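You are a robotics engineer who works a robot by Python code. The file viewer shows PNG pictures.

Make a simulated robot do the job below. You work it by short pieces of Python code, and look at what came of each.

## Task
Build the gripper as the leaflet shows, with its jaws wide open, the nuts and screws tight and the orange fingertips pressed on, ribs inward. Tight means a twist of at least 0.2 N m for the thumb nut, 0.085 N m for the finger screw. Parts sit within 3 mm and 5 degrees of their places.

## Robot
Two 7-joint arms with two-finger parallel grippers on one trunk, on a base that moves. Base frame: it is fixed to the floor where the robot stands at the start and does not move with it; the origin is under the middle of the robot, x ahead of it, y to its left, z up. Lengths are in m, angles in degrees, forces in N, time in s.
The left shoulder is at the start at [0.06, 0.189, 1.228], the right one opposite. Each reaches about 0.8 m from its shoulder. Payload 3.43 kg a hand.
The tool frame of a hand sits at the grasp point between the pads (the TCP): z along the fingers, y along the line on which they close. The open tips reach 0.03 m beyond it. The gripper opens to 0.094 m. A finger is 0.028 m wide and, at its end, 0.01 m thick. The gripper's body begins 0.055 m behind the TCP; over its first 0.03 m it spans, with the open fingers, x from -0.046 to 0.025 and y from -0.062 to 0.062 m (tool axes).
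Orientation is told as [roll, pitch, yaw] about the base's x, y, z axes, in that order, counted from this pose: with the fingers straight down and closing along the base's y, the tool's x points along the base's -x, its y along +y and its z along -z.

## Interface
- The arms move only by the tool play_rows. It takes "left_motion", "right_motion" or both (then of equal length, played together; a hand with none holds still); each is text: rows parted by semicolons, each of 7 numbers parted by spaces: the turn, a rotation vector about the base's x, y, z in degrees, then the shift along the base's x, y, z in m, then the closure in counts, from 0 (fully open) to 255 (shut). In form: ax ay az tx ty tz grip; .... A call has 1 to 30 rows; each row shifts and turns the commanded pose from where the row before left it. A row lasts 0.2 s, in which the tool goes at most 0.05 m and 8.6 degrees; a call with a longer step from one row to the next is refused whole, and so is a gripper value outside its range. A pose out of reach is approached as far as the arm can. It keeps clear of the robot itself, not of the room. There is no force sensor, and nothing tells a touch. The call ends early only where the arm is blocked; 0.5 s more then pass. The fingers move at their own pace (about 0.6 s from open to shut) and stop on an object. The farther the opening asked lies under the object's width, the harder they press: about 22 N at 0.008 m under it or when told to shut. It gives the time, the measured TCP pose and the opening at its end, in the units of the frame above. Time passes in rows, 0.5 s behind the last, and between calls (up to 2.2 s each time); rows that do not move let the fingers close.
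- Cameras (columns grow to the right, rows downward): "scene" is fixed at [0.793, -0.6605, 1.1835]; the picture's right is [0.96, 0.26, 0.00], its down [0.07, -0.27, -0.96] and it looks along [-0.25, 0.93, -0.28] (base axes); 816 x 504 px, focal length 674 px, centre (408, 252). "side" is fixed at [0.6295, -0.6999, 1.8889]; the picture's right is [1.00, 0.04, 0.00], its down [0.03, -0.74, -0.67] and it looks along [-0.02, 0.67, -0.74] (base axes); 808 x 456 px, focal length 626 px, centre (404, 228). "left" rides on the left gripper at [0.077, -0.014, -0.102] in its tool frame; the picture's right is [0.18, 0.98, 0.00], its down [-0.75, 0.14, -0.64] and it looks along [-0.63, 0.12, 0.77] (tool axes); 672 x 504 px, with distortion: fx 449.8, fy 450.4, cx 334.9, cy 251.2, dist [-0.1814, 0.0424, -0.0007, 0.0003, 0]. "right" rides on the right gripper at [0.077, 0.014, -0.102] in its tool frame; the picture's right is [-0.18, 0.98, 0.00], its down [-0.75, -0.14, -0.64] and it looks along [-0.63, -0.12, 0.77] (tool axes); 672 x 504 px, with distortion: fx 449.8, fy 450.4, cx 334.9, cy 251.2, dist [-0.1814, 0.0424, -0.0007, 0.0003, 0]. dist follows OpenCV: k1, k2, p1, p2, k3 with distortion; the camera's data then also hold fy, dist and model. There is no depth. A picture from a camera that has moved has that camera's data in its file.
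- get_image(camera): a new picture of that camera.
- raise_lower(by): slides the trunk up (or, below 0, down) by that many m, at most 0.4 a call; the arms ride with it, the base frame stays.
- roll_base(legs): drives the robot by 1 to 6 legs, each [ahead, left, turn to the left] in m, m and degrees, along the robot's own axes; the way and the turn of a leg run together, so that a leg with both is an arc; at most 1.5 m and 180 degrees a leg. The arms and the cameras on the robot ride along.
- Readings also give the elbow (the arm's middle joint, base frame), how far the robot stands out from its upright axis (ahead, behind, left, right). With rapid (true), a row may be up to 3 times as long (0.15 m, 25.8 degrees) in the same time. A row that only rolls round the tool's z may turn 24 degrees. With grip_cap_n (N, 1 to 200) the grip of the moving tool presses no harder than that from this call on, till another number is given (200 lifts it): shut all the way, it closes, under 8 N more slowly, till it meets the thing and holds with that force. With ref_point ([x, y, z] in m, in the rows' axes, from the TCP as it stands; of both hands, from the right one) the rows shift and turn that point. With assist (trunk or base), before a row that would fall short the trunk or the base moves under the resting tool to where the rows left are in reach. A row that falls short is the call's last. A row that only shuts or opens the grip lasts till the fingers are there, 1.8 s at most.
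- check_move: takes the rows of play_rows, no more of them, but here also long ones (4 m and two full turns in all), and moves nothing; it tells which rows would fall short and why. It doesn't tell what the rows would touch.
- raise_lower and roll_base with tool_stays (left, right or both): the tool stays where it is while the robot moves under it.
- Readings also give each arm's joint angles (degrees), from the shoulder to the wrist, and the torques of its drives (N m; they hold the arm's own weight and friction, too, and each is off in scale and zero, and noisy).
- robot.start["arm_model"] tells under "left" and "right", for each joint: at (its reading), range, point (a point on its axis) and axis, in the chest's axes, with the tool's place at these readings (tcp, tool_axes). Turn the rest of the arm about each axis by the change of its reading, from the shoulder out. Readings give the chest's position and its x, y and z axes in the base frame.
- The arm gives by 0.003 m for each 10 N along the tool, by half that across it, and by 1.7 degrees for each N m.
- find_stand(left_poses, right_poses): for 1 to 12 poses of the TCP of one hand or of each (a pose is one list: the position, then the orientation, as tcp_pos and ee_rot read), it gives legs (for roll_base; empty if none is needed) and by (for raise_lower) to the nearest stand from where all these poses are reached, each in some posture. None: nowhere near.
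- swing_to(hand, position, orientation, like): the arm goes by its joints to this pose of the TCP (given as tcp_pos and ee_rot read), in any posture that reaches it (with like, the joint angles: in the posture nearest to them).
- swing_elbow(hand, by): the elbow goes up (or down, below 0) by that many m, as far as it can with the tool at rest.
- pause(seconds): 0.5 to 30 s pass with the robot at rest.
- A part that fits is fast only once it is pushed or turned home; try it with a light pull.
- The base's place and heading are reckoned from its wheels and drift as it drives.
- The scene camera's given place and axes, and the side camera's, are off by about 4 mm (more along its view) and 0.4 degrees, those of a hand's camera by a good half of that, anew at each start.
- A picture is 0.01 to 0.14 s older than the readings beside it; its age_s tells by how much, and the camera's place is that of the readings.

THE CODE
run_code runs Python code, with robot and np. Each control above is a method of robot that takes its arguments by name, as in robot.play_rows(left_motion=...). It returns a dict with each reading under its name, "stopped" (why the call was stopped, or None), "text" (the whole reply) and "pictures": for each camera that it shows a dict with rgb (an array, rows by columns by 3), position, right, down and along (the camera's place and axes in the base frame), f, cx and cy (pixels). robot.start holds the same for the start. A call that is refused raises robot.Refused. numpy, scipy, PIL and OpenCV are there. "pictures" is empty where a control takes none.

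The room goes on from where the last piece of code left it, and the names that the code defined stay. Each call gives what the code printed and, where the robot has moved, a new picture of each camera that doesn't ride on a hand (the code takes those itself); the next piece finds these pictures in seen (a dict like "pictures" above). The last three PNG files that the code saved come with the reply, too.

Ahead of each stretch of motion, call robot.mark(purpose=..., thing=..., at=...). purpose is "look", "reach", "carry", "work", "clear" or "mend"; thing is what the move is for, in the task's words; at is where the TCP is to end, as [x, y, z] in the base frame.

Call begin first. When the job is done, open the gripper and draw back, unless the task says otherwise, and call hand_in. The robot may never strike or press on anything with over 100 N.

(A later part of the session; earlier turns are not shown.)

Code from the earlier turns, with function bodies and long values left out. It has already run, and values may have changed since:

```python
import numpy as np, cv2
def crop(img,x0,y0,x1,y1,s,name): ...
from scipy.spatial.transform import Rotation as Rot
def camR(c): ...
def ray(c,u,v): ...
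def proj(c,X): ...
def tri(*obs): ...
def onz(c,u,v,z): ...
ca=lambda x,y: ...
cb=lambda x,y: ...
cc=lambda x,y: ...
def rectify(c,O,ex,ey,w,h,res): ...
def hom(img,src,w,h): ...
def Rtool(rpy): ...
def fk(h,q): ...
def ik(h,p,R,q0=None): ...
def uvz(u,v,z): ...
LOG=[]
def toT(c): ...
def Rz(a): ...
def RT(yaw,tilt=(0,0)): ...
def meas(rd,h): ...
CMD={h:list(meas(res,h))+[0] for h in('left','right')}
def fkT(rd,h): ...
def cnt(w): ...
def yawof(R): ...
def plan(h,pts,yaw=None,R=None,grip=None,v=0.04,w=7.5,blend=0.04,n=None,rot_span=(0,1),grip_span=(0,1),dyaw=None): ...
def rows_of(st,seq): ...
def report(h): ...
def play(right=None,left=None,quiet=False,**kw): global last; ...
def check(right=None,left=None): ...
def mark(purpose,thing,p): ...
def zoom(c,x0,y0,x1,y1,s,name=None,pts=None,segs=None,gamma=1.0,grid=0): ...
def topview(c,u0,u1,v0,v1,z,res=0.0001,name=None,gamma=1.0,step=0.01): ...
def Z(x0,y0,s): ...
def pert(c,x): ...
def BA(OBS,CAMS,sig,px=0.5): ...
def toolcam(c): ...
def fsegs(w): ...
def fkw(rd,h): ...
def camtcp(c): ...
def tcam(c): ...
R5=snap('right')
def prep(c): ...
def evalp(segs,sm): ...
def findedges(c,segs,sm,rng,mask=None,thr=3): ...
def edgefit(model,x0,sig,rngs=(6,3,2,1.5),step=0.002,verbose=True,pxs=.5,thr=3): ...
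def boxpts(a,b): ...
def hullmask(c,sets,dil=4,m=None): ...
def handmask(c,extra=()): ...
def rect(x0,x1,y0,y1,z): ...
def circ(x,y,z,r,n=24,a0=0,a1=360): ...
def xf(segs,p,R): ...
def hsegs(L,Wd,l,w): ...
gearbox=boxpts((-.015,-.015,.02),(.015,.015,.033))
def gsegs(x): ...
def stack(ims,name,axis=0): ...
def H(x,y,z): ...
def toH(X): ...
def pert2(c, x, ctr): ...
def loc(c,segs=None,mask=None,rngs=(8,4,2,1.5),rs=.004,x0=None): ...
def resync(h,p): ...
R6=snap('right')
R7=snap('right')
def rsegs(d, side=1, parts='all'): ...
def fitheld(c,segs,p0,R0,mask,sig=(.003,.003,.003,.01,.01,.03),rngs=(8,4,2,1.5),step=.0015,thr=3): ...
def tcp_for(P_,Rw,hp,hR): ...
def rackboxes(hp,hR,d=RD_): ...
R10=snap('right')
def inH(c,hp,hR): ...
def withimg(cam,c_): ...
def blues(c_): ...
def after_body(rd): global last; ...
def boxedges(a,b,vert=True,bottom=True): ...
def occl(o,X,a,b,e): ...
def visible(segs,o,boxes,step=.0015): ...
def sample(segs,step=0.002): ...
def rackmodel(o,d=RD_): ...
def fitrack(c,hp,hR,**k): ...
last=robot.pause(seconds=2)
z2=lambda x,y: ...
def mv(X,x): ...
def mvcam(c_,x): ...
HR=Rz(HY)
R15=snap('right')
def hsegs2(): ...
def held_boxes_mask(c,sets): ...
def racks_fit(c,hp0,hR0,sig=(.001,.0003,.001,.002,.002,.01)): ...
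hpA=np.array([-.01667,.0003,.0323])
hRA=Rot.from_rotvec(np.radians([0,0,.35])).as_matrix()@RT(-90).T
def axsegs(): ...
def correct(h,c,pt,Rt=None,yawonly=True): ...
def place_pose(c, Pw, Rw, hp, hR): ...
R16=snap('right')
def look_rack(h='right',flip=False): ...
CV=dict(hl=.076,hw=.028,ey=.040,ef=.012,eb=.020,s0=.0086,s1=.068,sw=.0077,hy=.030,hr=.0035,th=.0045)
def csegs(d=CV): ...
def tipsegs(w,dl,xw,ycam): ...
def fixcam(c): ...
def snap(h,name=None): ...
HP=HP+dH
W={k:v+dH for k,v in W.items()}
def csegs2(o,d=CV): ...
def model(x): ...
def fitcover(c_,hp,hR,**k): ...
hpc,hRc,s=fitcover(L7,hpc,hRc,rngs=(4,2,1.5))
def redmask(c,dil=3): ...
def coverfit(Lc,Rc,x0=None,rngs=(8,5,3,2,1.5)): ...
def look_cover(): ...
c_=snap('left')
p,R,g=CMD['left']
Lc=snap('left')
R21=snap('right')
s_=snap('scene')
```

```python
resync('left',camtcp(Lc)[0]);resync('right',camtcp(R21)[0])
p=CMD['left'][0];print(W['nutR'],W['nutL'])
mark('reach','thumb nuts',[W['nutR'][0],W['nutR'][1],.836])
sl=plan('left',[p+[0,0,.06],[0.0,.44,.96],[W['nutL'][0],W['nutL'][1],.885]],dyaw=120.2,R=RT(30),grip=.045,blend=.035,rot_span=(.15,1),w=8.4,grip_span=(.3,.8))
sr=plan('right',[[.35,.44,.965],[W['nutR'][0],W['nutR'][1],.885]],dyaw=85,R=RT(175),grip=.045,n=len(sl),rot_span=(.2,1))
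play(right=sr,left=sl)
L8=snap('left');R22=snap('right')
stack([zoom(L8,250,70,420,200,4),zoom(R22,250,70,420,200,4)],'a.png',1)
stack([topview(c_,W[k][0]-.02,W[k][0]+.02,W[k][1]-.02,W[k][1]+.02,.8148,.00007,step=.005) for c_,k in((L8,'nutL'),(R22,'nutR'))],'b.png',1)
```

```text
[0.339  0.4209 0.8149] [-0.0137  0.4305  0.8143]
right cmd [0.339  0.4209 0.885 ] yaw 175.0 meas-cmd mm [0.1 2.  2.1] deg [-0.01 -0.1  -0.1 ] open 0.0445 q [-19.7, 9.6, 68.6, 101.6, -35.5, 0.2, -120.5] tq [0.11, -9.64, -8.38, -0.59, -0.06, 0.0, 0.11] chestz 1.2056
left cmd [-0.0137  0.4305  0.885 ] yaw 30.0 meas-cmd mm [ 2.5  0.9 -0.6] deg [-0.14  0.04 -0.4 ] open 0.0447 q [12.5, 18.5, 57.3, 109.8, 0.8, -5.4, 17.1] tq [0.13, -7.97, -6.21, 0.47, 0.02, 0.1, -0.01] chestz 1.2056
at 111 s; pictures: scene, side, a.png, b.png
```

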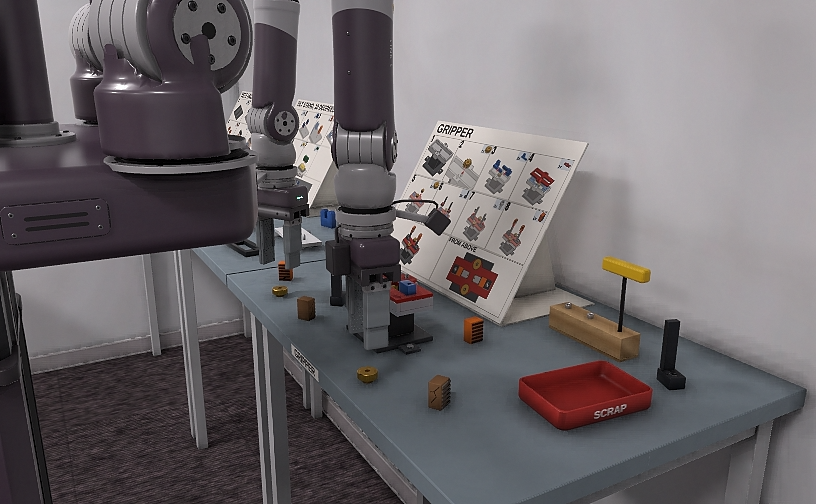

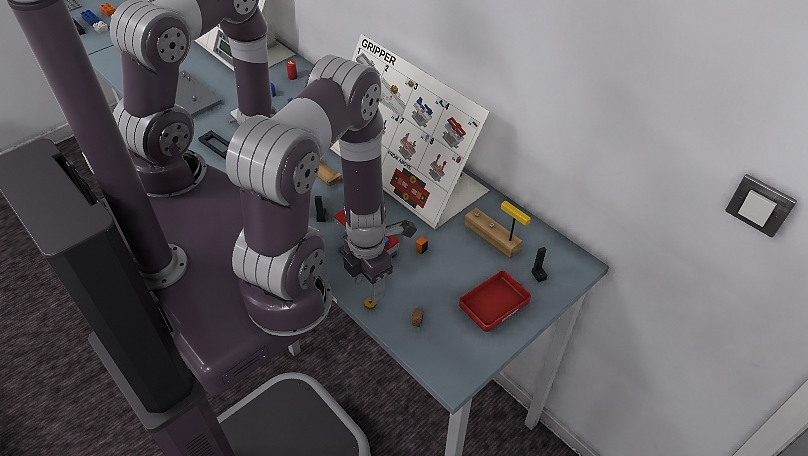

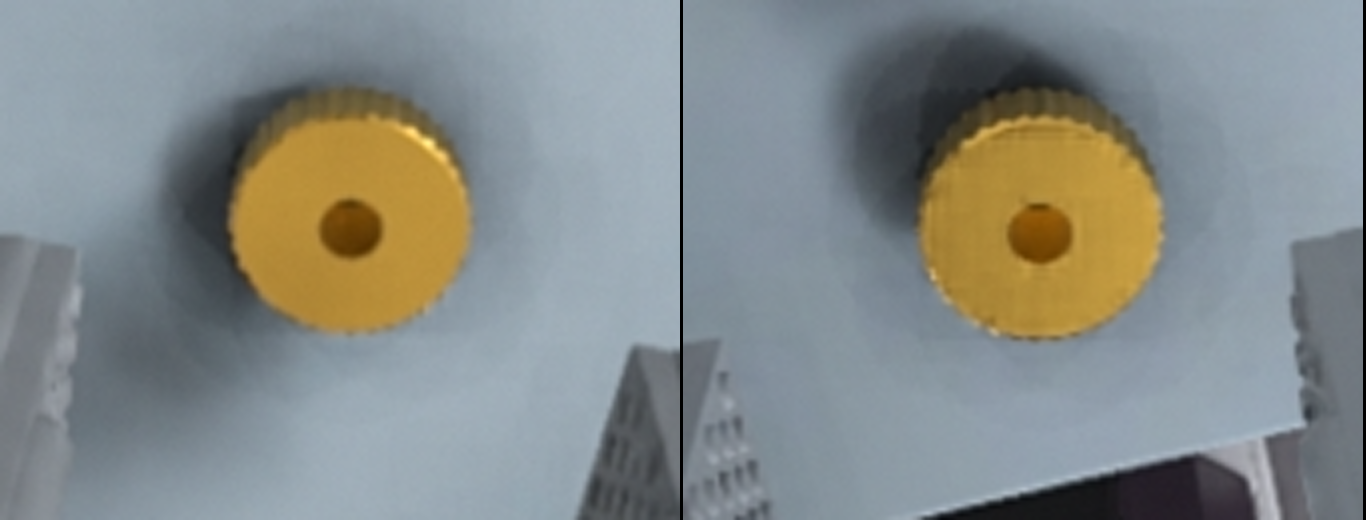

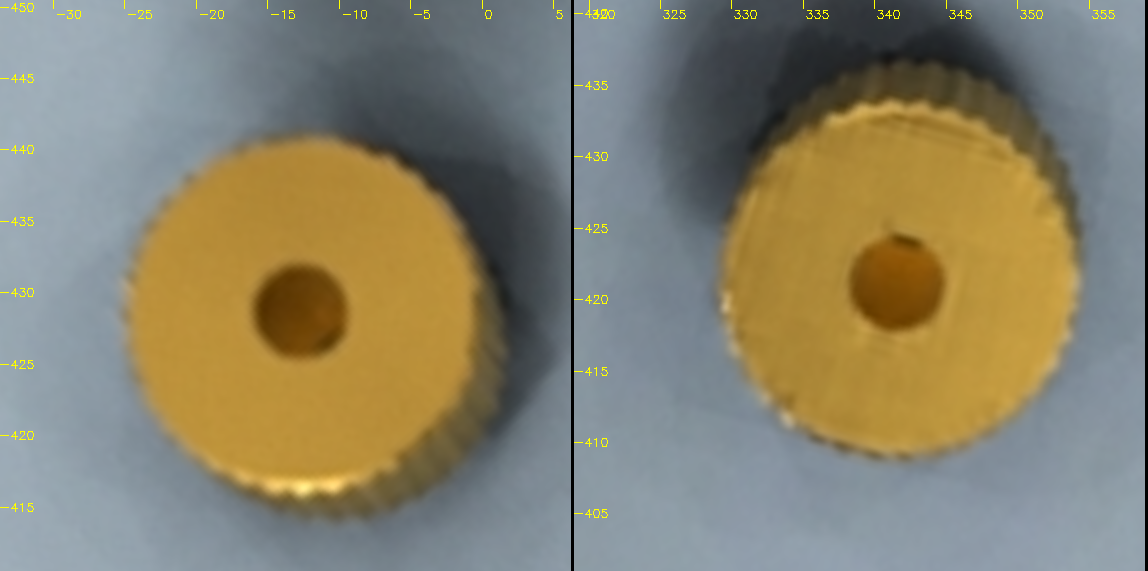

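```python
resync('left',camtcp(L8)[0]);resync('right',camtcp(R22)[0])
play(right=plan('right',[[.3416,.4211,.855],[.3416,.4211,.8365]],grip=.035,n=4,blend=.01),left=plan('left',[[-.0127,.4287,.855],[-.0127,.4287,.8365]],grip=.035,n=4,blend=.01))
NR,NH=.0125,.0033
def fitnut(c_,p0=(0,0,.0217),sz=.002,show=None,rngs=(8,4,2,1.5)):
    t=tcam(c_);prep(t);o=t['position'];a=np.degrees(np.arctan2(o[1],o[0]))
    def sg(x): return [circ(x[0],x[1],x[2],NH,20),circ(x[0],x[1],x[2],NR,20,a+115,a+245),circ(x[0],x[1],x[2]+x[3],NR,16,a-55,a+55)]
    x=edgefit(lambda x:[(t,sg(x),None)],list(p0)+[NT],[.003,.003,sz,.0002],rngs=rngs,verbose=False);print(c_['hand'],'nut in tool',np.round(x*1e3,2),np.round(edgefit.sd*1e3,2))
    fitnut.im=zoom(t,265,120,415,260,4,segs=sg(x));return x[:3]
NT=.0078
L9=snap('left');nl=fitnut(L9);a=fitnut.im;R23=snap('right');nr=fitnut(R23);stack([a,fitnut.im],'a.png',1)
```

```text
right cmd [0.3416 0.4211 0.8365] yaw 175.0 meas-cmd mm [-2.3  1.5 -0.2] deg [-0.02 -0.2   0.  ] open 0.0353 q [-19.9, 12.1, 83.5, 84.2, -36.3, 0.3, -119.6] tq [-0.01, -10.26, -7.81, -0.62, -0.04, -0.01, 0.13] chestz 1.2055
left cmd [-0.0127  0.4287  0.8365] yaw 30.0 meas-cmd mm [ 1.4  0.8 -1.1] deg [-0.19  0.12 -0.1 ] open 0.0364 q [12.5, 28.3, 61.2, 101.2, 1.0, -10.6, 17.3] tq [0.7, -8.89, -5.41, 1.01, -0.03, 0.04, 0.02] chestz 1.2055
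left nut in tool [-0.24  0.65 21.81  7.87] [0.45 0.13 0.69 0.19]
right nut in tool [-0.66  1.   22.09  7.86] [0.44 0.13 0.7  0.19]
at 113 s; pictures: scene, side, a.png
```

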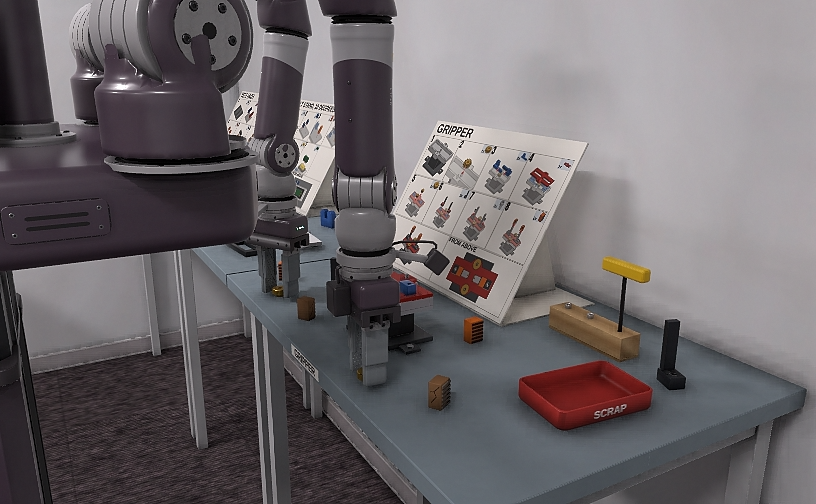

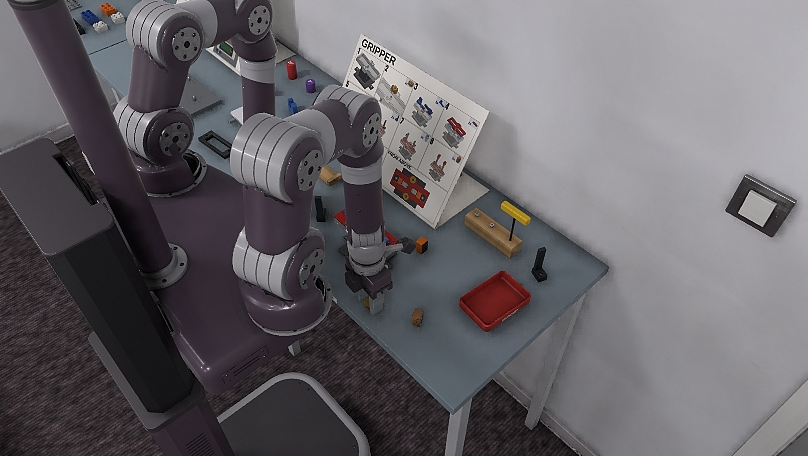

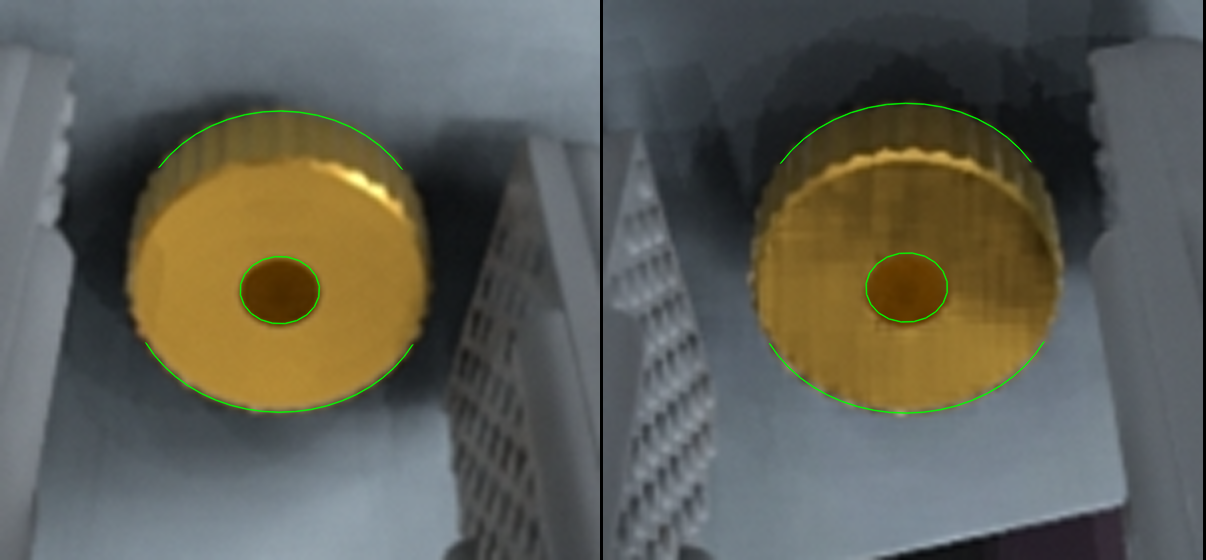

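```python
p,R,g=CMD['right'];p=p+R@np.array([-.0004,.0007,0])
play([(p,R,cnt(.03)),(p,R,cnt(.01))],grip_cap_n=12)
c_=snap('right');nr=fitnut(c_,nr*[1,0,1])
assert last['right_opening']>.022
st=H(0,-.030,.011)
mark('carry','thumb nut',st+[0,0,.034])
play(plan('right',[[p[0],p[1],.962],[st[0],st[1],.962],st+[0,0,.066]],dyaw=22,R=RT(197),blend=.04,rot_span=(.35,.9),v=.03))
R24=snap('right');nr=fitnut(R24,nr,rngs=(3,2,1.5))
zoom(R24,0,0,672,340,2,'a.png')
```

```text
right cmd [0.3423 0.4206 0.8365] yaw 175.0 meas-cmd mm [-1.2  1.4  0.3] deg [ 0.12  0.19 -0.1 ] open 0.0239 q [-19.2, 12.3, 83.1, 84.7, -36.6, -0.3, -119.9] tq [0.4, -10.39, -7.76, -0.63, -0.08, 0.01, 0.09] chestz 1.2055
right nut in tool [-0.32 -0.04 22.    7.88] [0.46 0.15 0.72 0.19]
right cmd [0.2255 0.4812 0.955 ] yaw -163.0 meas-cmd mm [-2.  -1.4 -0.2] deg [-0.04 -0.22  0.1 ] open 0.0239 q [-35.8, 44.7, -3.6, 127.6, -0.7, 11.3, -161.5] tq [0.92, -15.75, -8.05, -1.37, -0.02, -0.07, 0.06] chestz 1.2086
right nut in tool [-0.68 -0.12 22.26  7.86] [0.44 0.13 0.69 0.19]
at 116 s; pictures: scene, side, a.png
```

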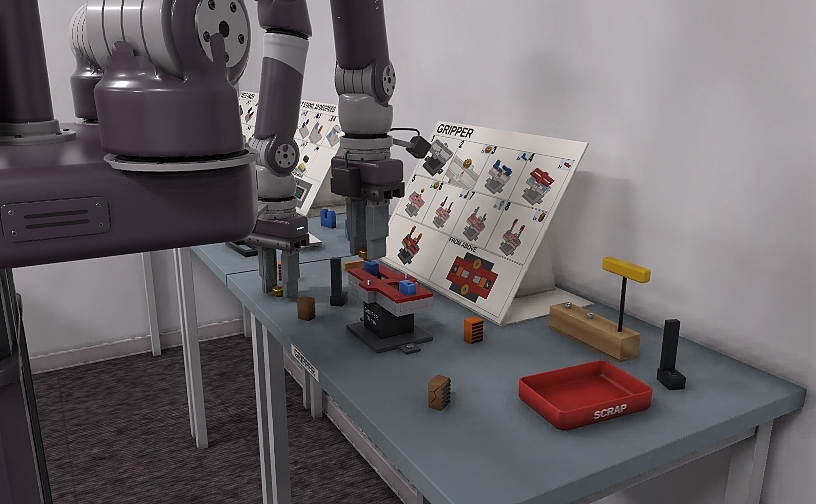

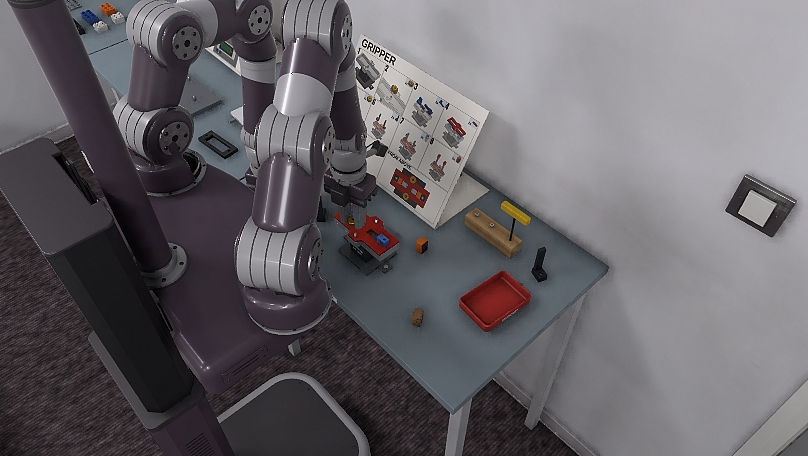

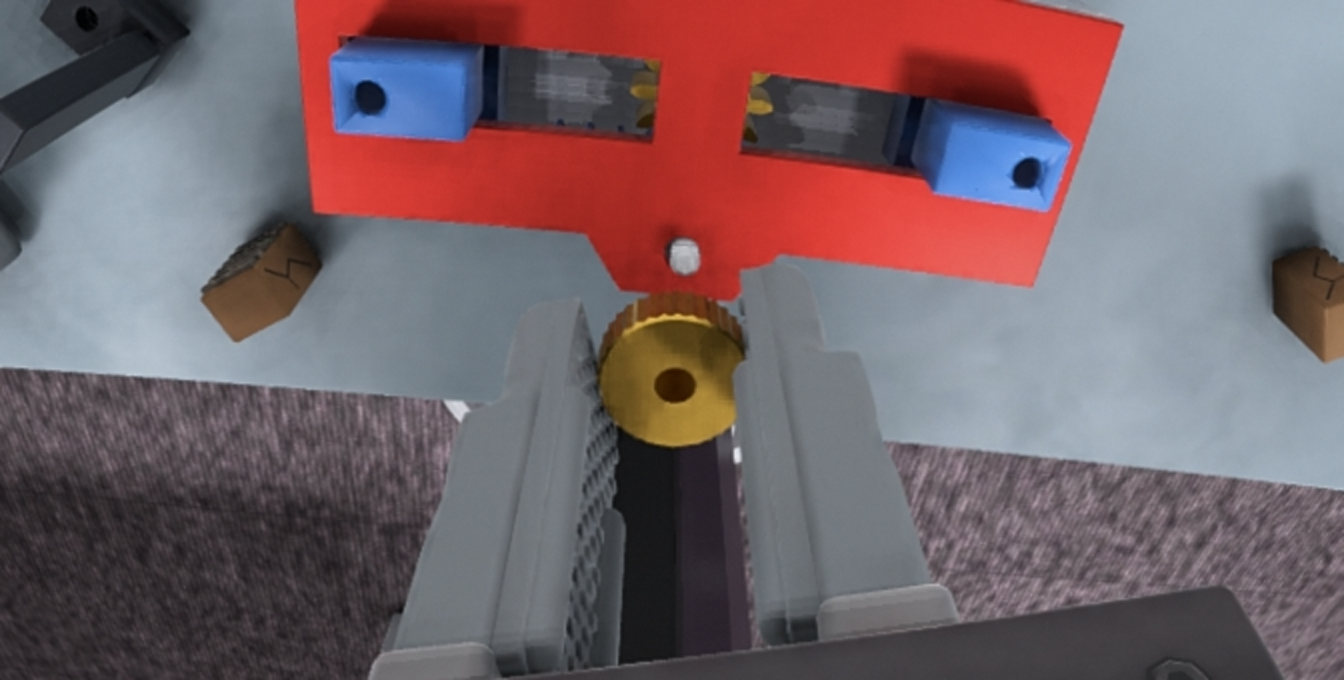

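```python
olds=[]
for c_,ex in((R5,[gearbox]),(R6,[gearbox]),(R7,[gearbox]),(R10,[])):
    olds.append(loc(c_,segs=xf(hsegs2(),HP,HR),mask=handmask(c_,ex),x0=[-.0039,.0005,-.0005,0,0,.0056],rngs=(10,6,3,1.5)))
for c_ in(R15,R16): olds.append(loc(c_,segs=xf(hsegs2(),HP,HR),mask=handmask(c_,rackboxes(hpA,hRA)),x0=[.0009,-.0007,-.001,0,0,0],rs=.002))
def model(x): return [(c_,xf([circ(x[0],x[1],x[2],x[3],16)],HP,HR),None) for c_ in olds]
x=edgefit(model,[0,-.030,.0115,.0021],[.0005,.0005,.001,.0003],rngs=(2.5,1.5,1.2),thr=2);print(x*1e3,edgefit.sd*1e3)
ims=[]
for c_,s,_ in model(x):
    q=proj(c_,H(0,-.03,.008))[0].astype(int);y0=max(0,q[1]-20);ims.append(zoom(c_,q[0]-18,y0,q[0]+18,y0+40,6,segs=s))
stack(ims,'a.png',1)
```

```text
n 288 of 417 rms px 0.17
loc shift mm [-4.05  1.11  0.39] deg [0.01 0.   0.32] sd [0.21 0.16 0.11] | tcp [0.2244 0.5071 0.9444] vis-cmd [-4.07 -2.54 -0.61] rot [0.22 0.33 0.32]
n 311 of 417 rms px 0.26
loc shift mm [-4.34 -0.74 -1.13] deg [-0.02  0.02  0.3 ] sd [0.12 0.07 0.07] | tcp [0.2244 0.5108 0.9115] vis-cmd [-5.35  0.88  0.65] rot [0.14 0.21 0.22]
n 314 of 417 rms px 0.25
loc shift mm [-2.71 -0.36 -0.77] deg [-0.04  0.04  0.34] sd [0.11 0.05 0.07] | tcp [0.2255 0.5107 0.9   ] vis-cmd [-4.37  0.76  0.88] rot [0.04 0.11 0.11]
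n 337 of 417 rms px 0.21
loc shift mm [-3.26  0.24 -0.81] deg [-0.03  0.02  0.34] sd [0.16 0.13 0.23] | tcp [0.2796 0.5083 0.9331] vis-cmd [-5.07  0.06  0.12] rot [-0.15  0.14  0.62]
n 88 of 417 rms px 0.38
loc shift mm [ 0.76 -0.04 -1.43] deg [-0.01 -0.   -0.01] sd [0.16 0.12 0.27] | tcp [0.2789 0.51   0.9262] vis-cmd [ 1.78 -1.13 -1.09] rot [-0.01  0.17 -0.41]
n 90 of 417 rms px 0.39
loc shift mm [ 0.17 -1.21 -0.21] deg [-0.01 -0.   -0.  ] sd [0.16 0.12 0.26] | tcp [0.2779 0.5101 0.9235] vis-cmd [ 0.49 -1.1   1.17] rot [-0.17  0.02  0.04]
n 90 of 96 rms px 0.21
[  0.0147 -29.9313  10.8185   1.954 ] [0.0543 0.0583 0.1512 0.0392]
at 116 s; pictures: a.png
```

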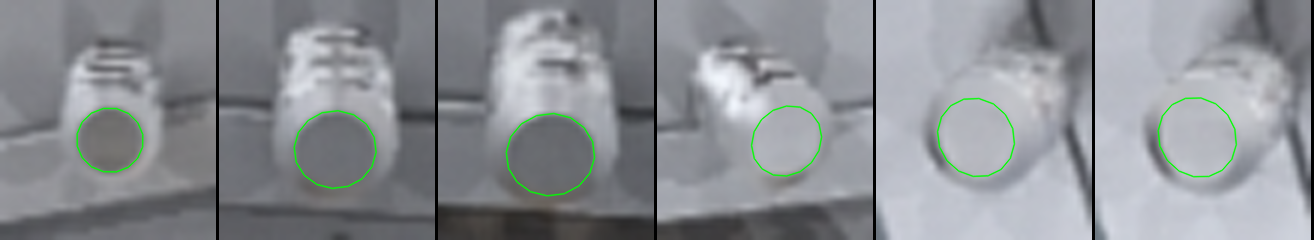

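```python
COV=np.array([0,0,CV['th'],0.])  # cover's pose in H: x,y,z(top),yaw
def bluemask(c,dil=3):
    im=c['rgb'].astype(int);m=((im[...,2]-im[...,0]>28)&(im[...,2]>1.35*im[...,0])).astype(np.uint8);return cv2.dilate(m,np.ones((2*dil+1,2*dil+1),np.uint8))>0
def covsegs(c_,cov=None):
    cov=COV if cov is None else cov
    o=toH(c_['position'])-cov[:3];s=[q for q in csegs2(o) if len(q)==2]
    return s
def covw(s,cov=None):
    cov=COV if cov is None else cov
    return xf(xf(s,cov[:3],Rz(cov[3])),HP,HR)
prep(R24);s0=covsegs(R24);m_=handmask(R24,[gearbox]);mb=m_|bluemask(R24);ctr=camtcp(R24)[0]
def model(x):
    c_=pert2(R24,x[:6],ctr);return [(c_,covw(s0,np.array([x[6],x[7],CV['th'],0])),mb),(c_,xf([circ(0,-.030,.0108,.00195,24)],HP,HR),None)]
x=edgefit(model,[0]*8,[.002]*3+[.004]*3+[.0004]*2,rngs=(8,4,2,1.5),thr=2);print(x*1e3,edgefit.sd*1e3)
md=model(x);c=md[0][0];c['vp'],c['vR']=camtcp(c);COV[:2]=x[6:8]
print('nut in H',toH(c['vp']+c['vR']@nr)*1e3)
stack([zoom(c,140,0,570,170,2.5,segs=md[0][1]),zoom(c,322,108,362,148,10,segs=md[1][1])],'a.png',1)
```

```text
n 194 of 324 rms px 0.29
[-0.0122  0.4429  0.1929 -1.644  -1.1596 -1.2417  0.2716 -0.1017] [0.2799 0.312  0.166  3.332  2.9011 1.3924 0.2084 0.1831]
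nut in H [ -1.4212 -31.0781  53.3793]
at 116 s; pictures: a.png
```

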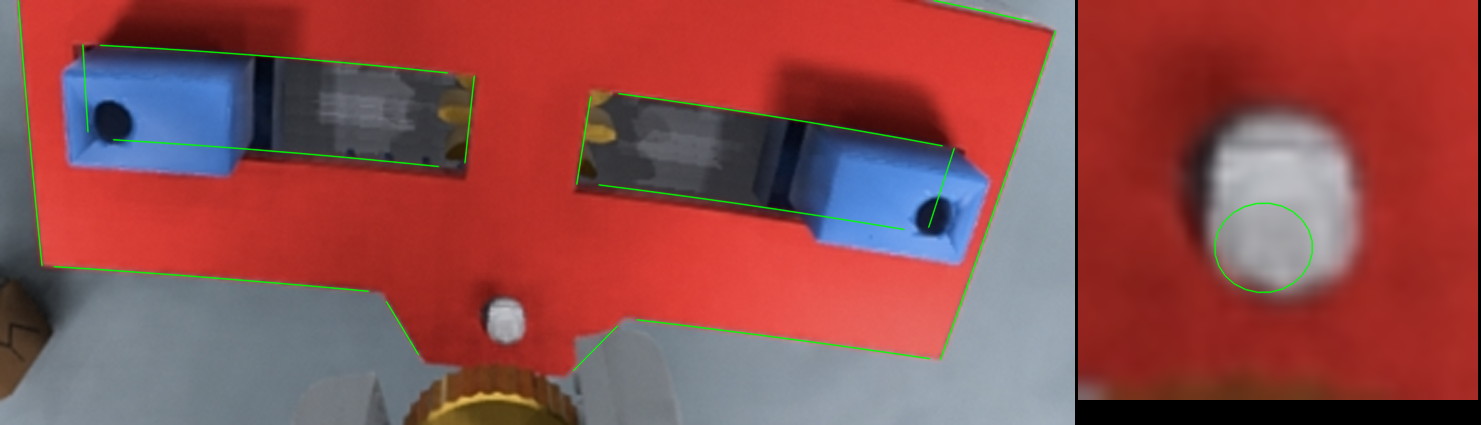

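```python
COV[:2]=[-.00048,-.0002]
def loc2(c_,extra=(),rngs=(8,4,2,1.5),more=None):
    m=handmask(c_,extra)|bluemask(c_)
    if more is not None: m=m|more
    s=covw(covsegs(c_));d=c_['cp']-camtcp(c_)[0]
    return loc(c_,segs=s,mask=m,rngs=rngs,x0=list(d*.5)+[0,0,0])
c=loc2(R24,[gearbox]);print('nut in H',toH(c['vp']+c['vR']@nr)*1e3)
NH_=.0127
nb=nr+[0,0,NH_]
resync('right',c['vp'])
p1=H(0,-.030,.0108+.002)-c['vR']@nb
play(plan('right',[p1+[0,0,.01],p1],v=.018,blend=.008))
def look_nut(h,nb,sy,show=True):
    c_=snap(h);n=fitnut(c_,nb-[0,0,NH_],sz=.0003,rngs=(4,2,1.5));c=loc2(c_,[gearbox]);print('nut bottom rel. stud',(toH(c['vp']+c['vR']@(n+[0,0,NH_]))-[0,sy*.030,.0044])*1e3)
    if show: zoom(c,100,0,572,300,2,'a.png',segs=c['segs'])
    return c
c=look_nut('right',nb,-1)
s_=snap('scene');zoom(s_,340,250,410,310,10,'b.png')
```

```text
n 174 of 299 rms px 0.27
loc shift mm [-0.78  0.36  0.21] deg [-0.1  -0.07 -0.07] sd [0.28 0.26 0.17] | tcp [0.2231 0.4808 0.9537] vis-cmd [-2.38 -0.4  -1.35] rot [-0.19 -0.27  0.05]
nut in H [ -2.1877 -31.1677  53.3952]
right cmd [0.2252 0.482  0.9258] yaw -163.0 meas-cmd mm [0.9 1.2 1.5] deg [ 0.09 -0.29  0.1 ] open 0.0239 q [-35.3, 50.2, -1.8, 125.0, -1.4, 6.6, -161.2] tq [0.55, -16.22, -8.17, -0.9, -0.11, -0.09, 0.13] chestz 1.2162
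right nut in tool [-0.55 -0.18 22.23  7.89] [0.2  0.11 0.28 0.18]
n 179 of 299 rms px 0.35
loc shift mm [ 0.98 -0.11  0.53] deg [-0.12 -0.07  0.03] sd [0.19 0.16 0.14] | tcp [0.2252 0.4825 0.9267] vis-cmd [-0.01  0.49  0.88] rot [-0.18 -0.25  0.12]
nut bottom rel. stud [-0.1265  0.6035  9.3111]
at 117 s; pictures: scene, side, a.png, b.png
```

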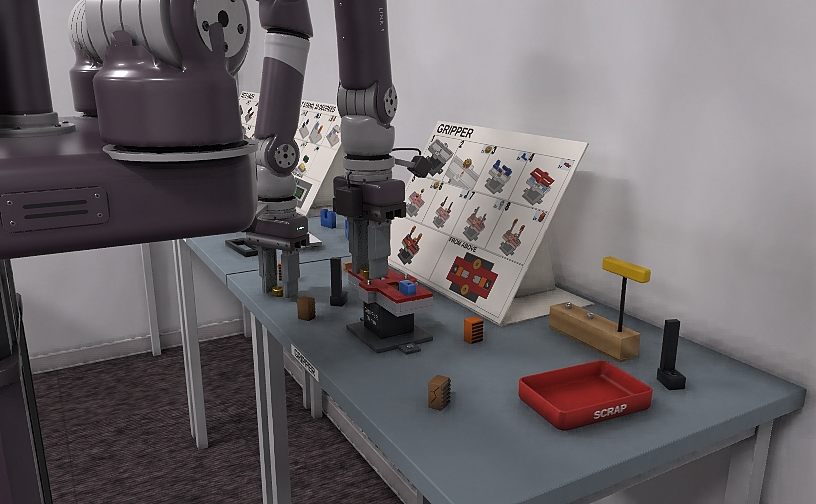

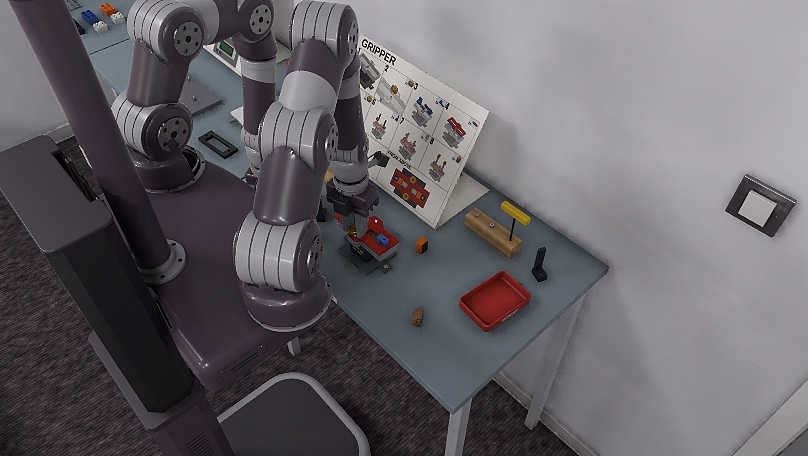

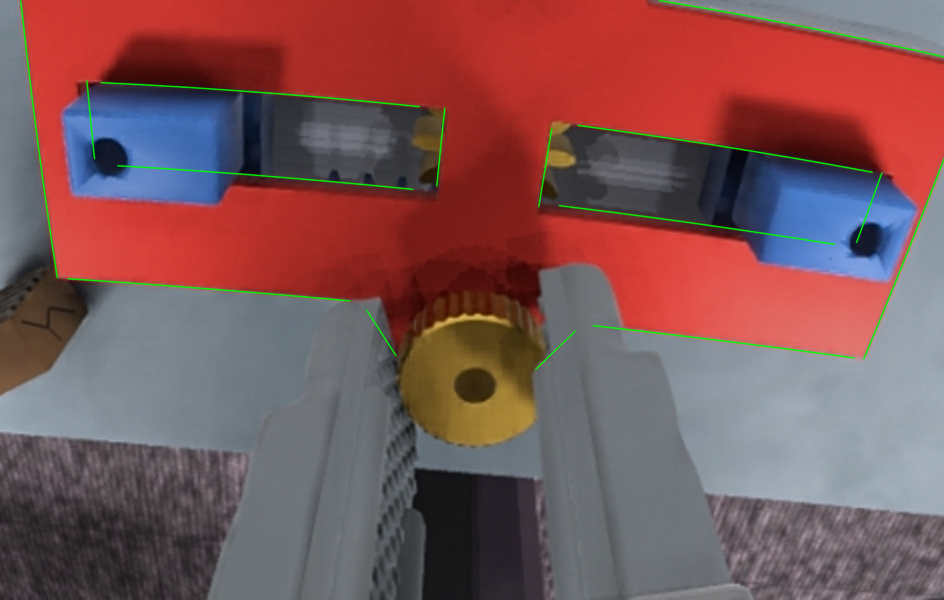

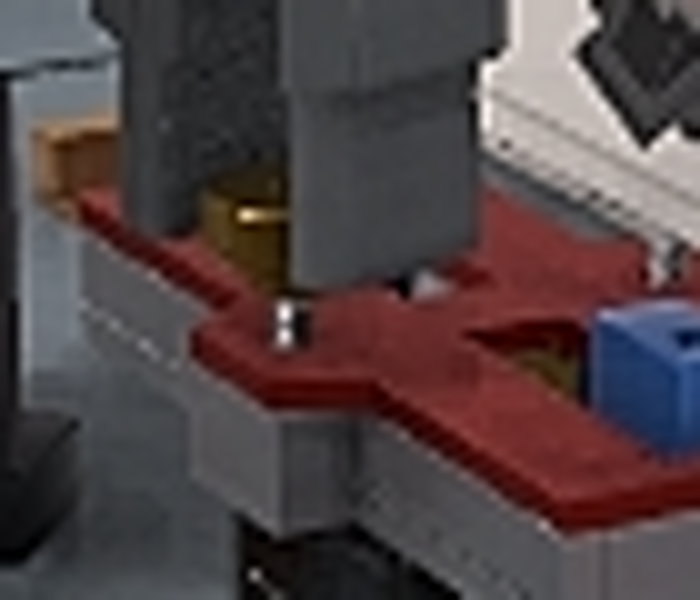

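```python
resync('right',c['vp']);p,R,g=CMD['right'];p=p+[.0001,-.0005,0]
play([(p+np.array([0,0,-.0055])*t,R,g) for t in(.2,.5,.8,1)])
c=look_nut('right',nb,-1,show=False)
```

```text
right cmd [0.2253 0.482  0.9212] yaw -163.0 meas-cmd mm [-0.   0.8  1. ] deg [0.19 0.06 0.2 ] open 0.0238 q [-35.3, 50.7, -1.5, 124.7, -1.3, 5.8, -161.4] tq [0.33, -14.28, -6.24, 0.63, -0.06, 0.3, 0.07] chestz 1.2162
right nut in tool [-1.34 -0.12 22.23  7.9 ] [0.2  0.11 0.28 0.18]
n 180 of 299 rms px 0.36
loc shift mm [ 0.56 -0.55 -0.86] deg [-0.1  -0.04  0.1 ] sd [0.18 0.14 0.13] | tcp [0.2251 0.4828 0.9228] vis-cmd [-0.17  0.77  1.67] rot [-0.08 -0.1   0.08]
nut bottom rel. stud [0.0106 0.1946 5.4873]
at 119 s; pictures: scene, side
```

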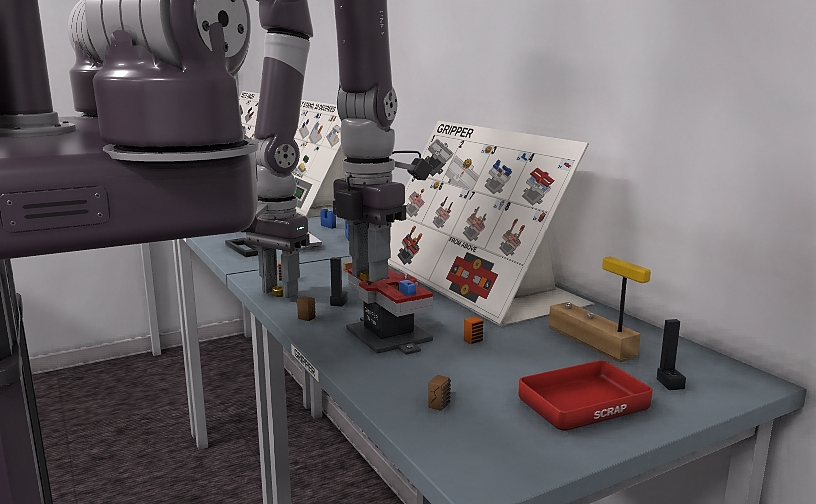

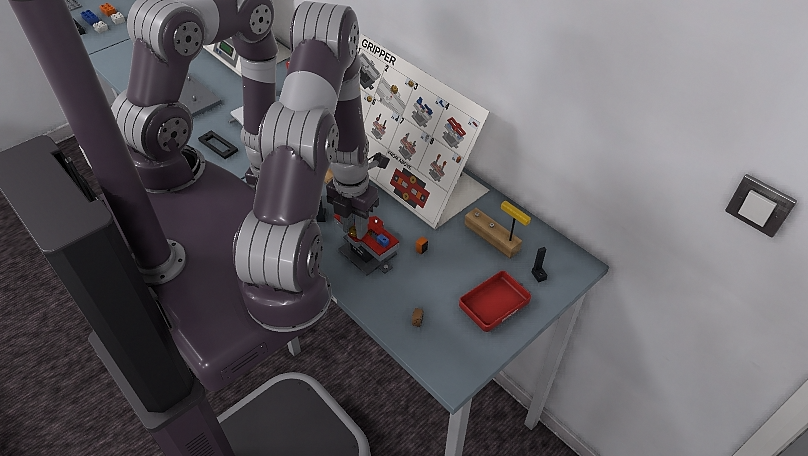

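```python
def fitnut2(c_,p0):
    t=tcam(c_);prep(t);o=t['position'];a=np.degrees(np.arctan2(o[1],o[0]))
    base=[circ(0,0,0,NH,20),circ(0,0,0,NR,20,a+125,a+235),circ(0,0,.0079,NR,16,a-50,a+50)]
    sg=lambda x:xf(base,x[:3],Rot.from_euler('y',x[3],degrees=True).as_matrix())
    x=edgefit(lambda x:[(t,sg(x),None)],list(p0)+[0],[.003,.001,.0005,10],rngs=(4,2,1.5),verbose=False);print('nut',np.round(x[:3]*1e3,2),'pitch %.1f +- %.1f'%(x[3],edgefit.sd[3]))
    return zoom(t,275,125,405,245,4,segs=sg(x))
cs_=[c_ for c_ in LOG if c_['hand']=='right'][-2:]
s_=snap('scene')
stack([fitnut2(c_,nr) for c_ in cs_]+[zoom(s_,345,255,395,303,10)],'a.png',1)
```

```text
nut [-0.5  -0.12 21.92] pitch 2.2 +- 1.2
nut [-1.32 -0.12 21.99] pitch 1.9 +- 1.2
at 119 s; pictures: a.png
```

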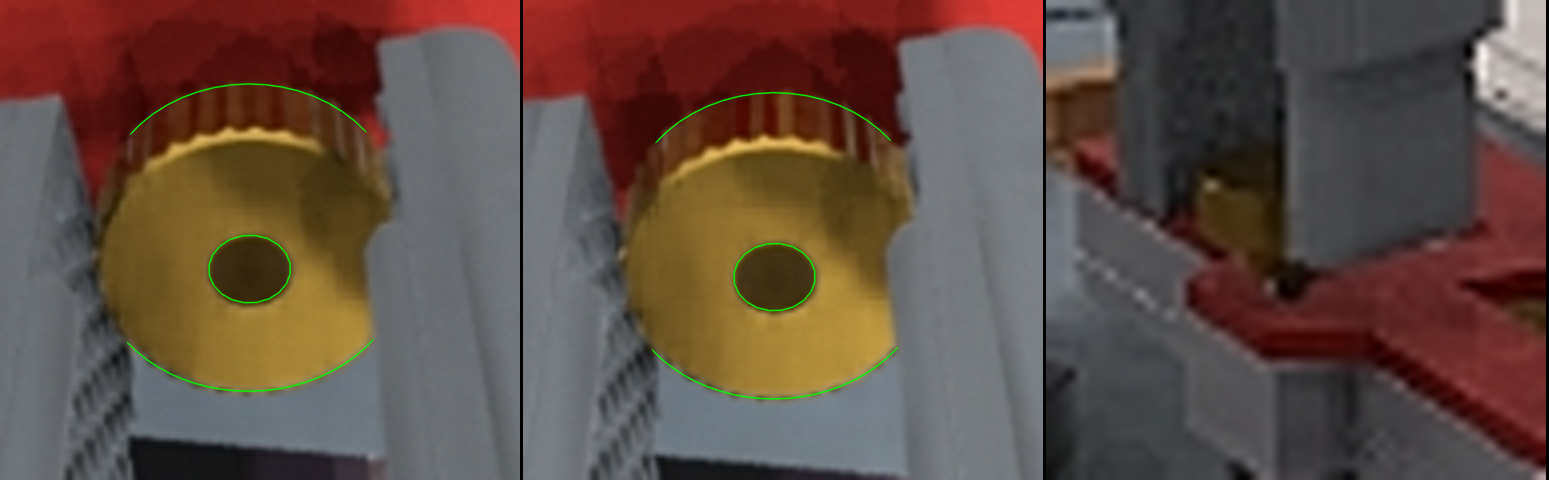

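```python
for c_ in [R24]+cs_:
    t=tcam(c_);prep(t);o=t['position'];a=np.degrees(np.arctan2(o[1],o[0]))
    base=[circ(0,0,0,NH,30),circ(0,0,0,NR,40,a+85,a+230),circ(0,0,.0079,NR,30,a-55,a+55)]
    x=edgefit(lambda x:[(t,xf(base,x[:3],np.eye(3)),None)],nr,[.003,.001,.004],rngs=(4,2,1.5),verbose=False);print(x*1e3,edgefit.sd*1e3)
stack([zoom(c_,265,125,405,245,5,gamma=.8) for c_ in cs_],'a.png',1)
```

```text
[-0.8149 -0.1756 22.5369] [0.2971 0.0978 0.4812]
[-0.5262 -0.1734 22.2027] [0.3178 0.1035 0.5232]
[-1.2008 -0.0941 21.9833] [0.3142 0.0996 0.5203]
at 119 s; pictures: a.png
```

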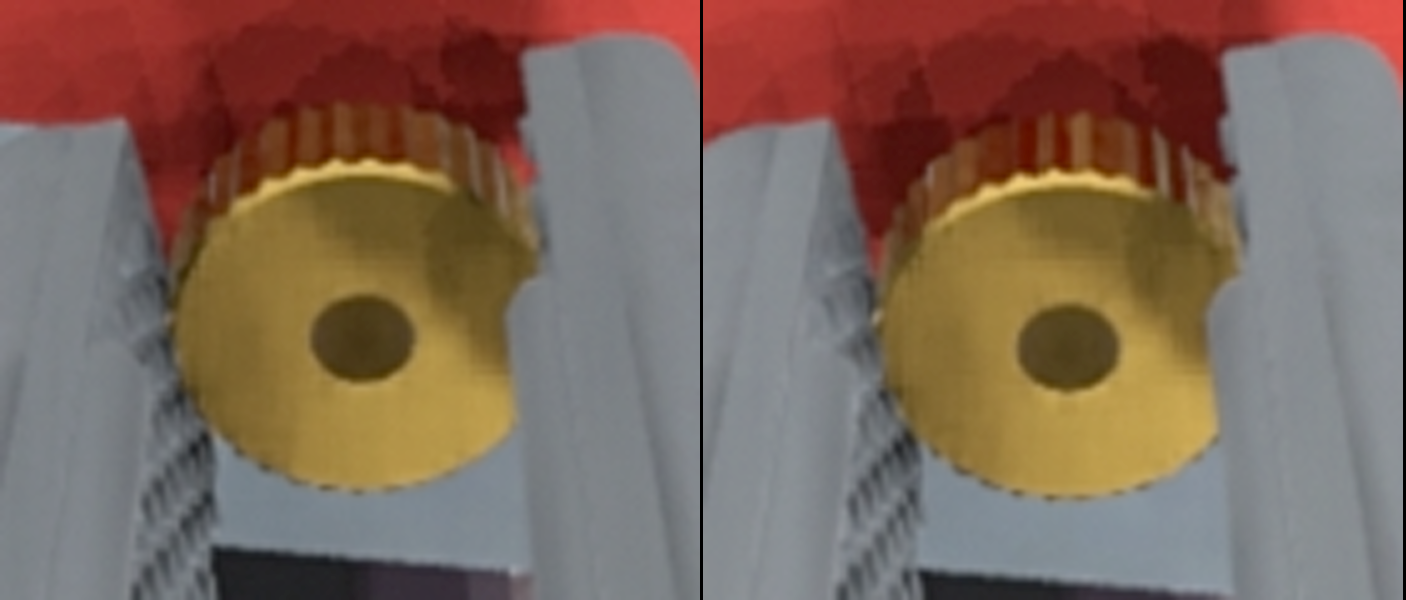

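```python
def spin(h,axis,off,dyaw,dz,step=22,g=None,off0=None):
    """turn about the vertical line through axis(xy); off = part's axis in the tool frame"""
    p0,R0,g0=CMD[h];n=int(np.ceil(abs(dyaw)/step))+1;out=[]
    ts=np.r_[.5,np.ones(max(n-2,0)),.5] if n>1 else np.ones(1);ts=np.cumsum(ts)/ts.sum()
    e0=p0[:2]-(np.array(axis[:2])-(R0@np.array([off[0],off[1],0]))[:2])
    for k,t in enumerate(ts):
        R=Rz(dyaw*t)@R0;p=np.r_[np.array(axis[:2])-(R@np.array([off[0],off[1],0]))[:2]+e0*max(0,1-(k+1)/2),p0[2]+dz*t]
        out.append((p,R,g0 if g is None else g))
    return out
mark('work','thumb nut',H(0,-.030,.039))
stF=H(0,-.030,0)
play(spin('right',stF,(-.0012,-.0001),-160,-.0007,step=20),rapid=True)
c=look_nut('right',nb,-1)
```

```text
right cmd [0.2261 0.4802 0.9205] yaw 37.0 meas-cmd mm [0.8 0.6 2. ] deg [ 0.04 -0.22  0.1 ] open 0.0238 q [-35.4, 47.1, 5.3, 121.5, -1.7, 6.0, -0.9] tq [0.45, -12.55, -5.42, 0.88, 0.02, 0.38, 0.12] chestz 1.2162
right nut in tool [-1.41 -0.04 22.15  7.96] [0.21 0.11 0.28 0.18]
n 123 of 299 rms px 0.22
loc shift mm [ 1.61 -1.33  1.58] deg [ 0.32 -0.06  0.  ] sd [0.24 0.16 0.22] | tcp [0.2261 0.4793 0.9227] vis-cmd [-0.   -0.91  2.21] rot [ 0.31 -0.22  0.06]
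nut bottom rel. stud [-0.0373 -0.5905  5.4055]
at 121 s; pictures: scene, side, a.png
```

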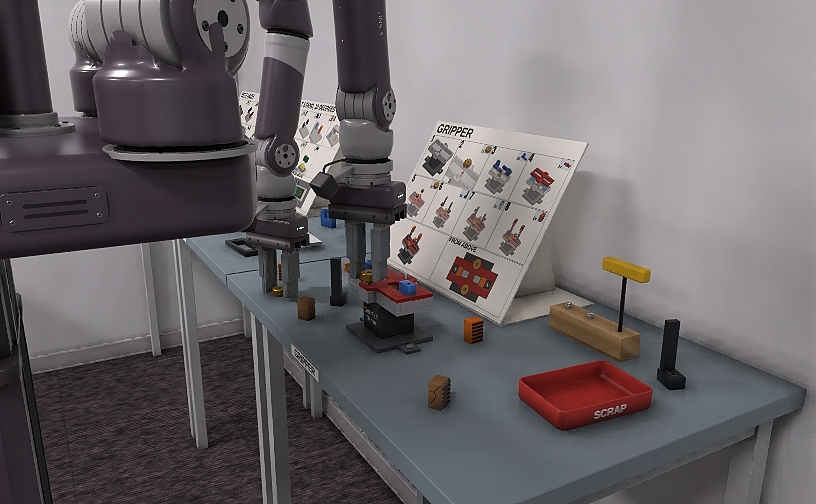

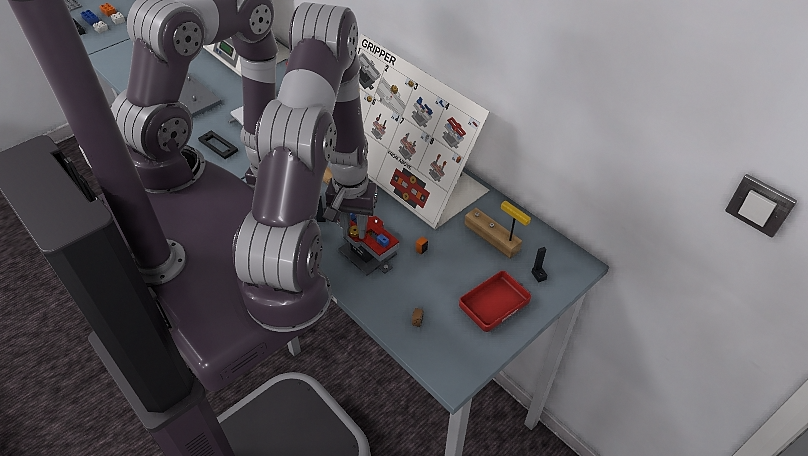

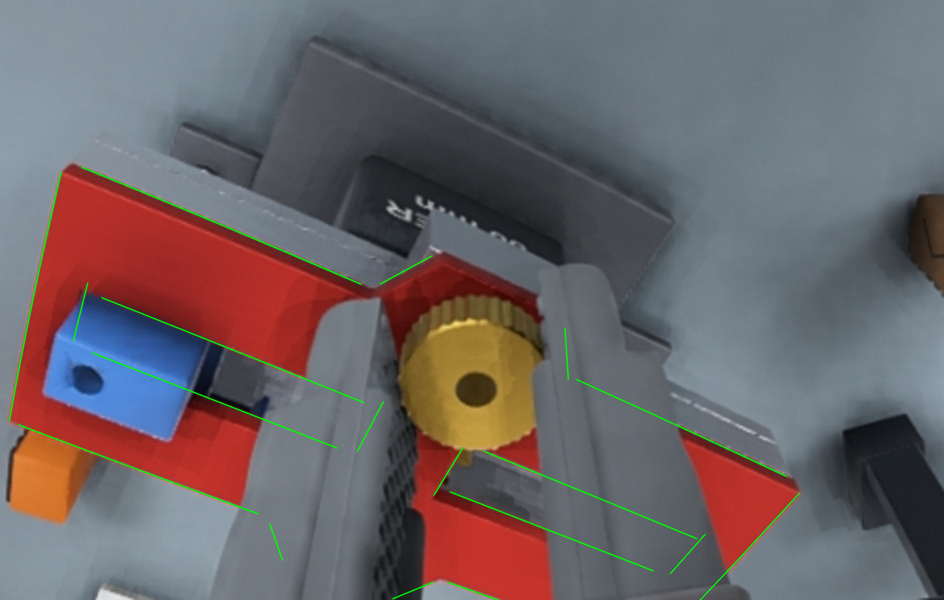

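```python
play(spin('right',stF,(-.0013,-.0001),-168,0.0,step=21),rapid=True)
c=look_nut('right',nb,-1)
```

```text
right cmd [0.2246 0.4821 0.9205] yaw -131.0 meas-cmd mm [-0.5 -0.2  0.7] deg [0.06 0.22 0.  ] open 0.0238 q [-35.0, 47.5, 7.7, 119.0, 2.8, 5.6, 162.4] tq [2.61, -15.41, -8.48, -0.95, -0.1, -0.09, 0.1] chestz 1.2234
right nut in tool [-1.31 -0.1  22.28  7.85] [0.2  0.11 0.28 0.18]
n 131 of 299 rms px 0.25
loc shift mm [-0.4  -0.12 -0.17] deg [ 0.03 -0.    0.04] sd [0.16 0.15 0.18] | tcp [0.2247 0.4823 0.9218] vis-cmd [0.1  0.11 1.31] rot [-0.02  0.15  0.03]
nut bottom rel. stud [0.0126 0.0845 4.3597]
at 123 s; pictures: scene, side, a.png
```

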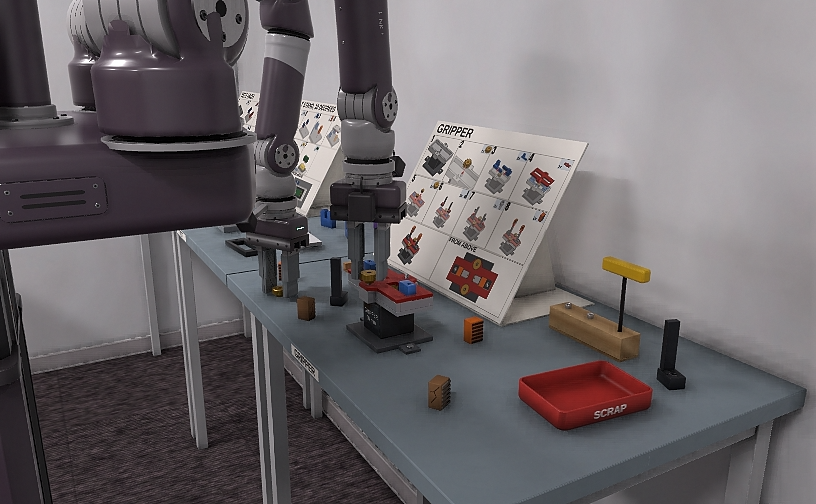

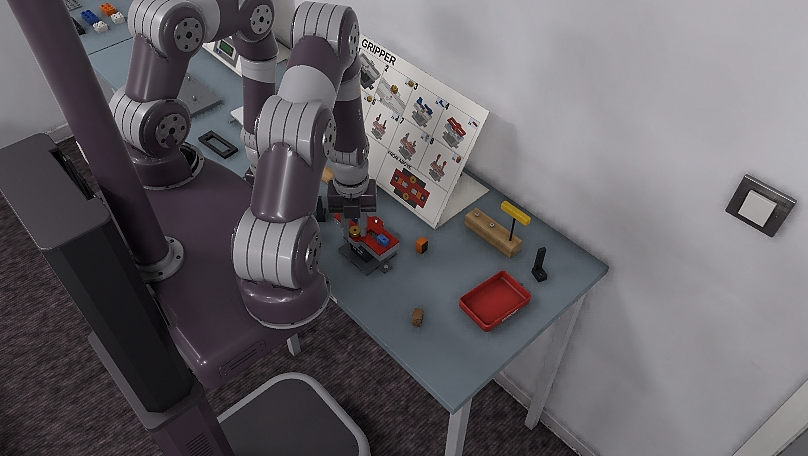

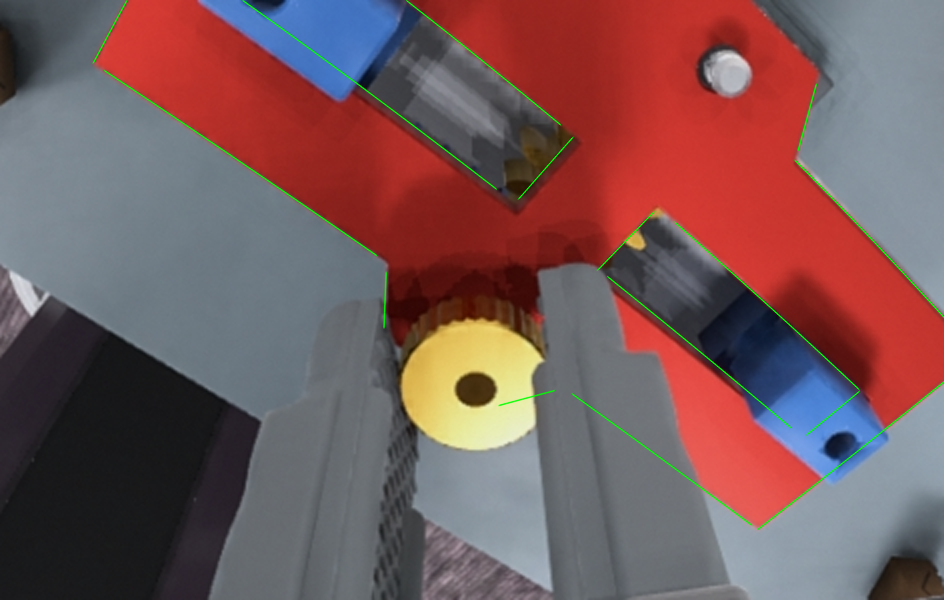

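```python
def rewind(h,axis,dyaw,dz=0,w=.032):
    p,R,g=CMD[h];p=np.r_[axis[:2],p[2]+dz]
    sq=[(CMD[h][0],R,cnt(w)),(p,R,cnt(w))]
    n=int(np.ceil(abs(dyaw)/23.8));sq+=[(p,Rz(dyaw*(k+1)/n)@R,cnt(w)) for k in range(n)]
    return sq
def regrip(h,n=1):
    p,R,g=CMD[h];return [(p,R,g)]+[(p,R,cnt(.01))]*n
play(rewind('right',stF,328,dz=.0006),quiet=True)
play(regrip('right'))
c=look_nut('right',nb,-1,show=False)
```

```text
right cmd [0.2255 0.4812 0.9211] yaw -163.0 meas-cmd mm [0.6 1.1 2.4] deg [0.29 0.09 0.3 ] open 0.0239 q [-35.3, 46.0, 9.9, 118.4, -0.7, 5.3, -162.1] tq [1.74, -14.12, -7.32, -0.08, -0.05, 0.12, 0.07] chestz 1.2232
right nut in tool [ 0.57 -0.01 22.31  7.83] [0.2  0.11 0.28 0.18]
n 178 of 299 rms px 0.35
loc shift mm [ 0.43 -0.62 -0.62] deg [-0.1  -0.06 -0.07] sd [0.18 0.14 0.14] | tcp [0.2255 0.4813 0.9227] vis-cmd [0.03 0.06 1.69] rot [ 0.09 -0.1   0.24]
nut bottom rel. stud [-0.0916  0.6553  5.3162]
at 128 s; pictures: scene, side
```

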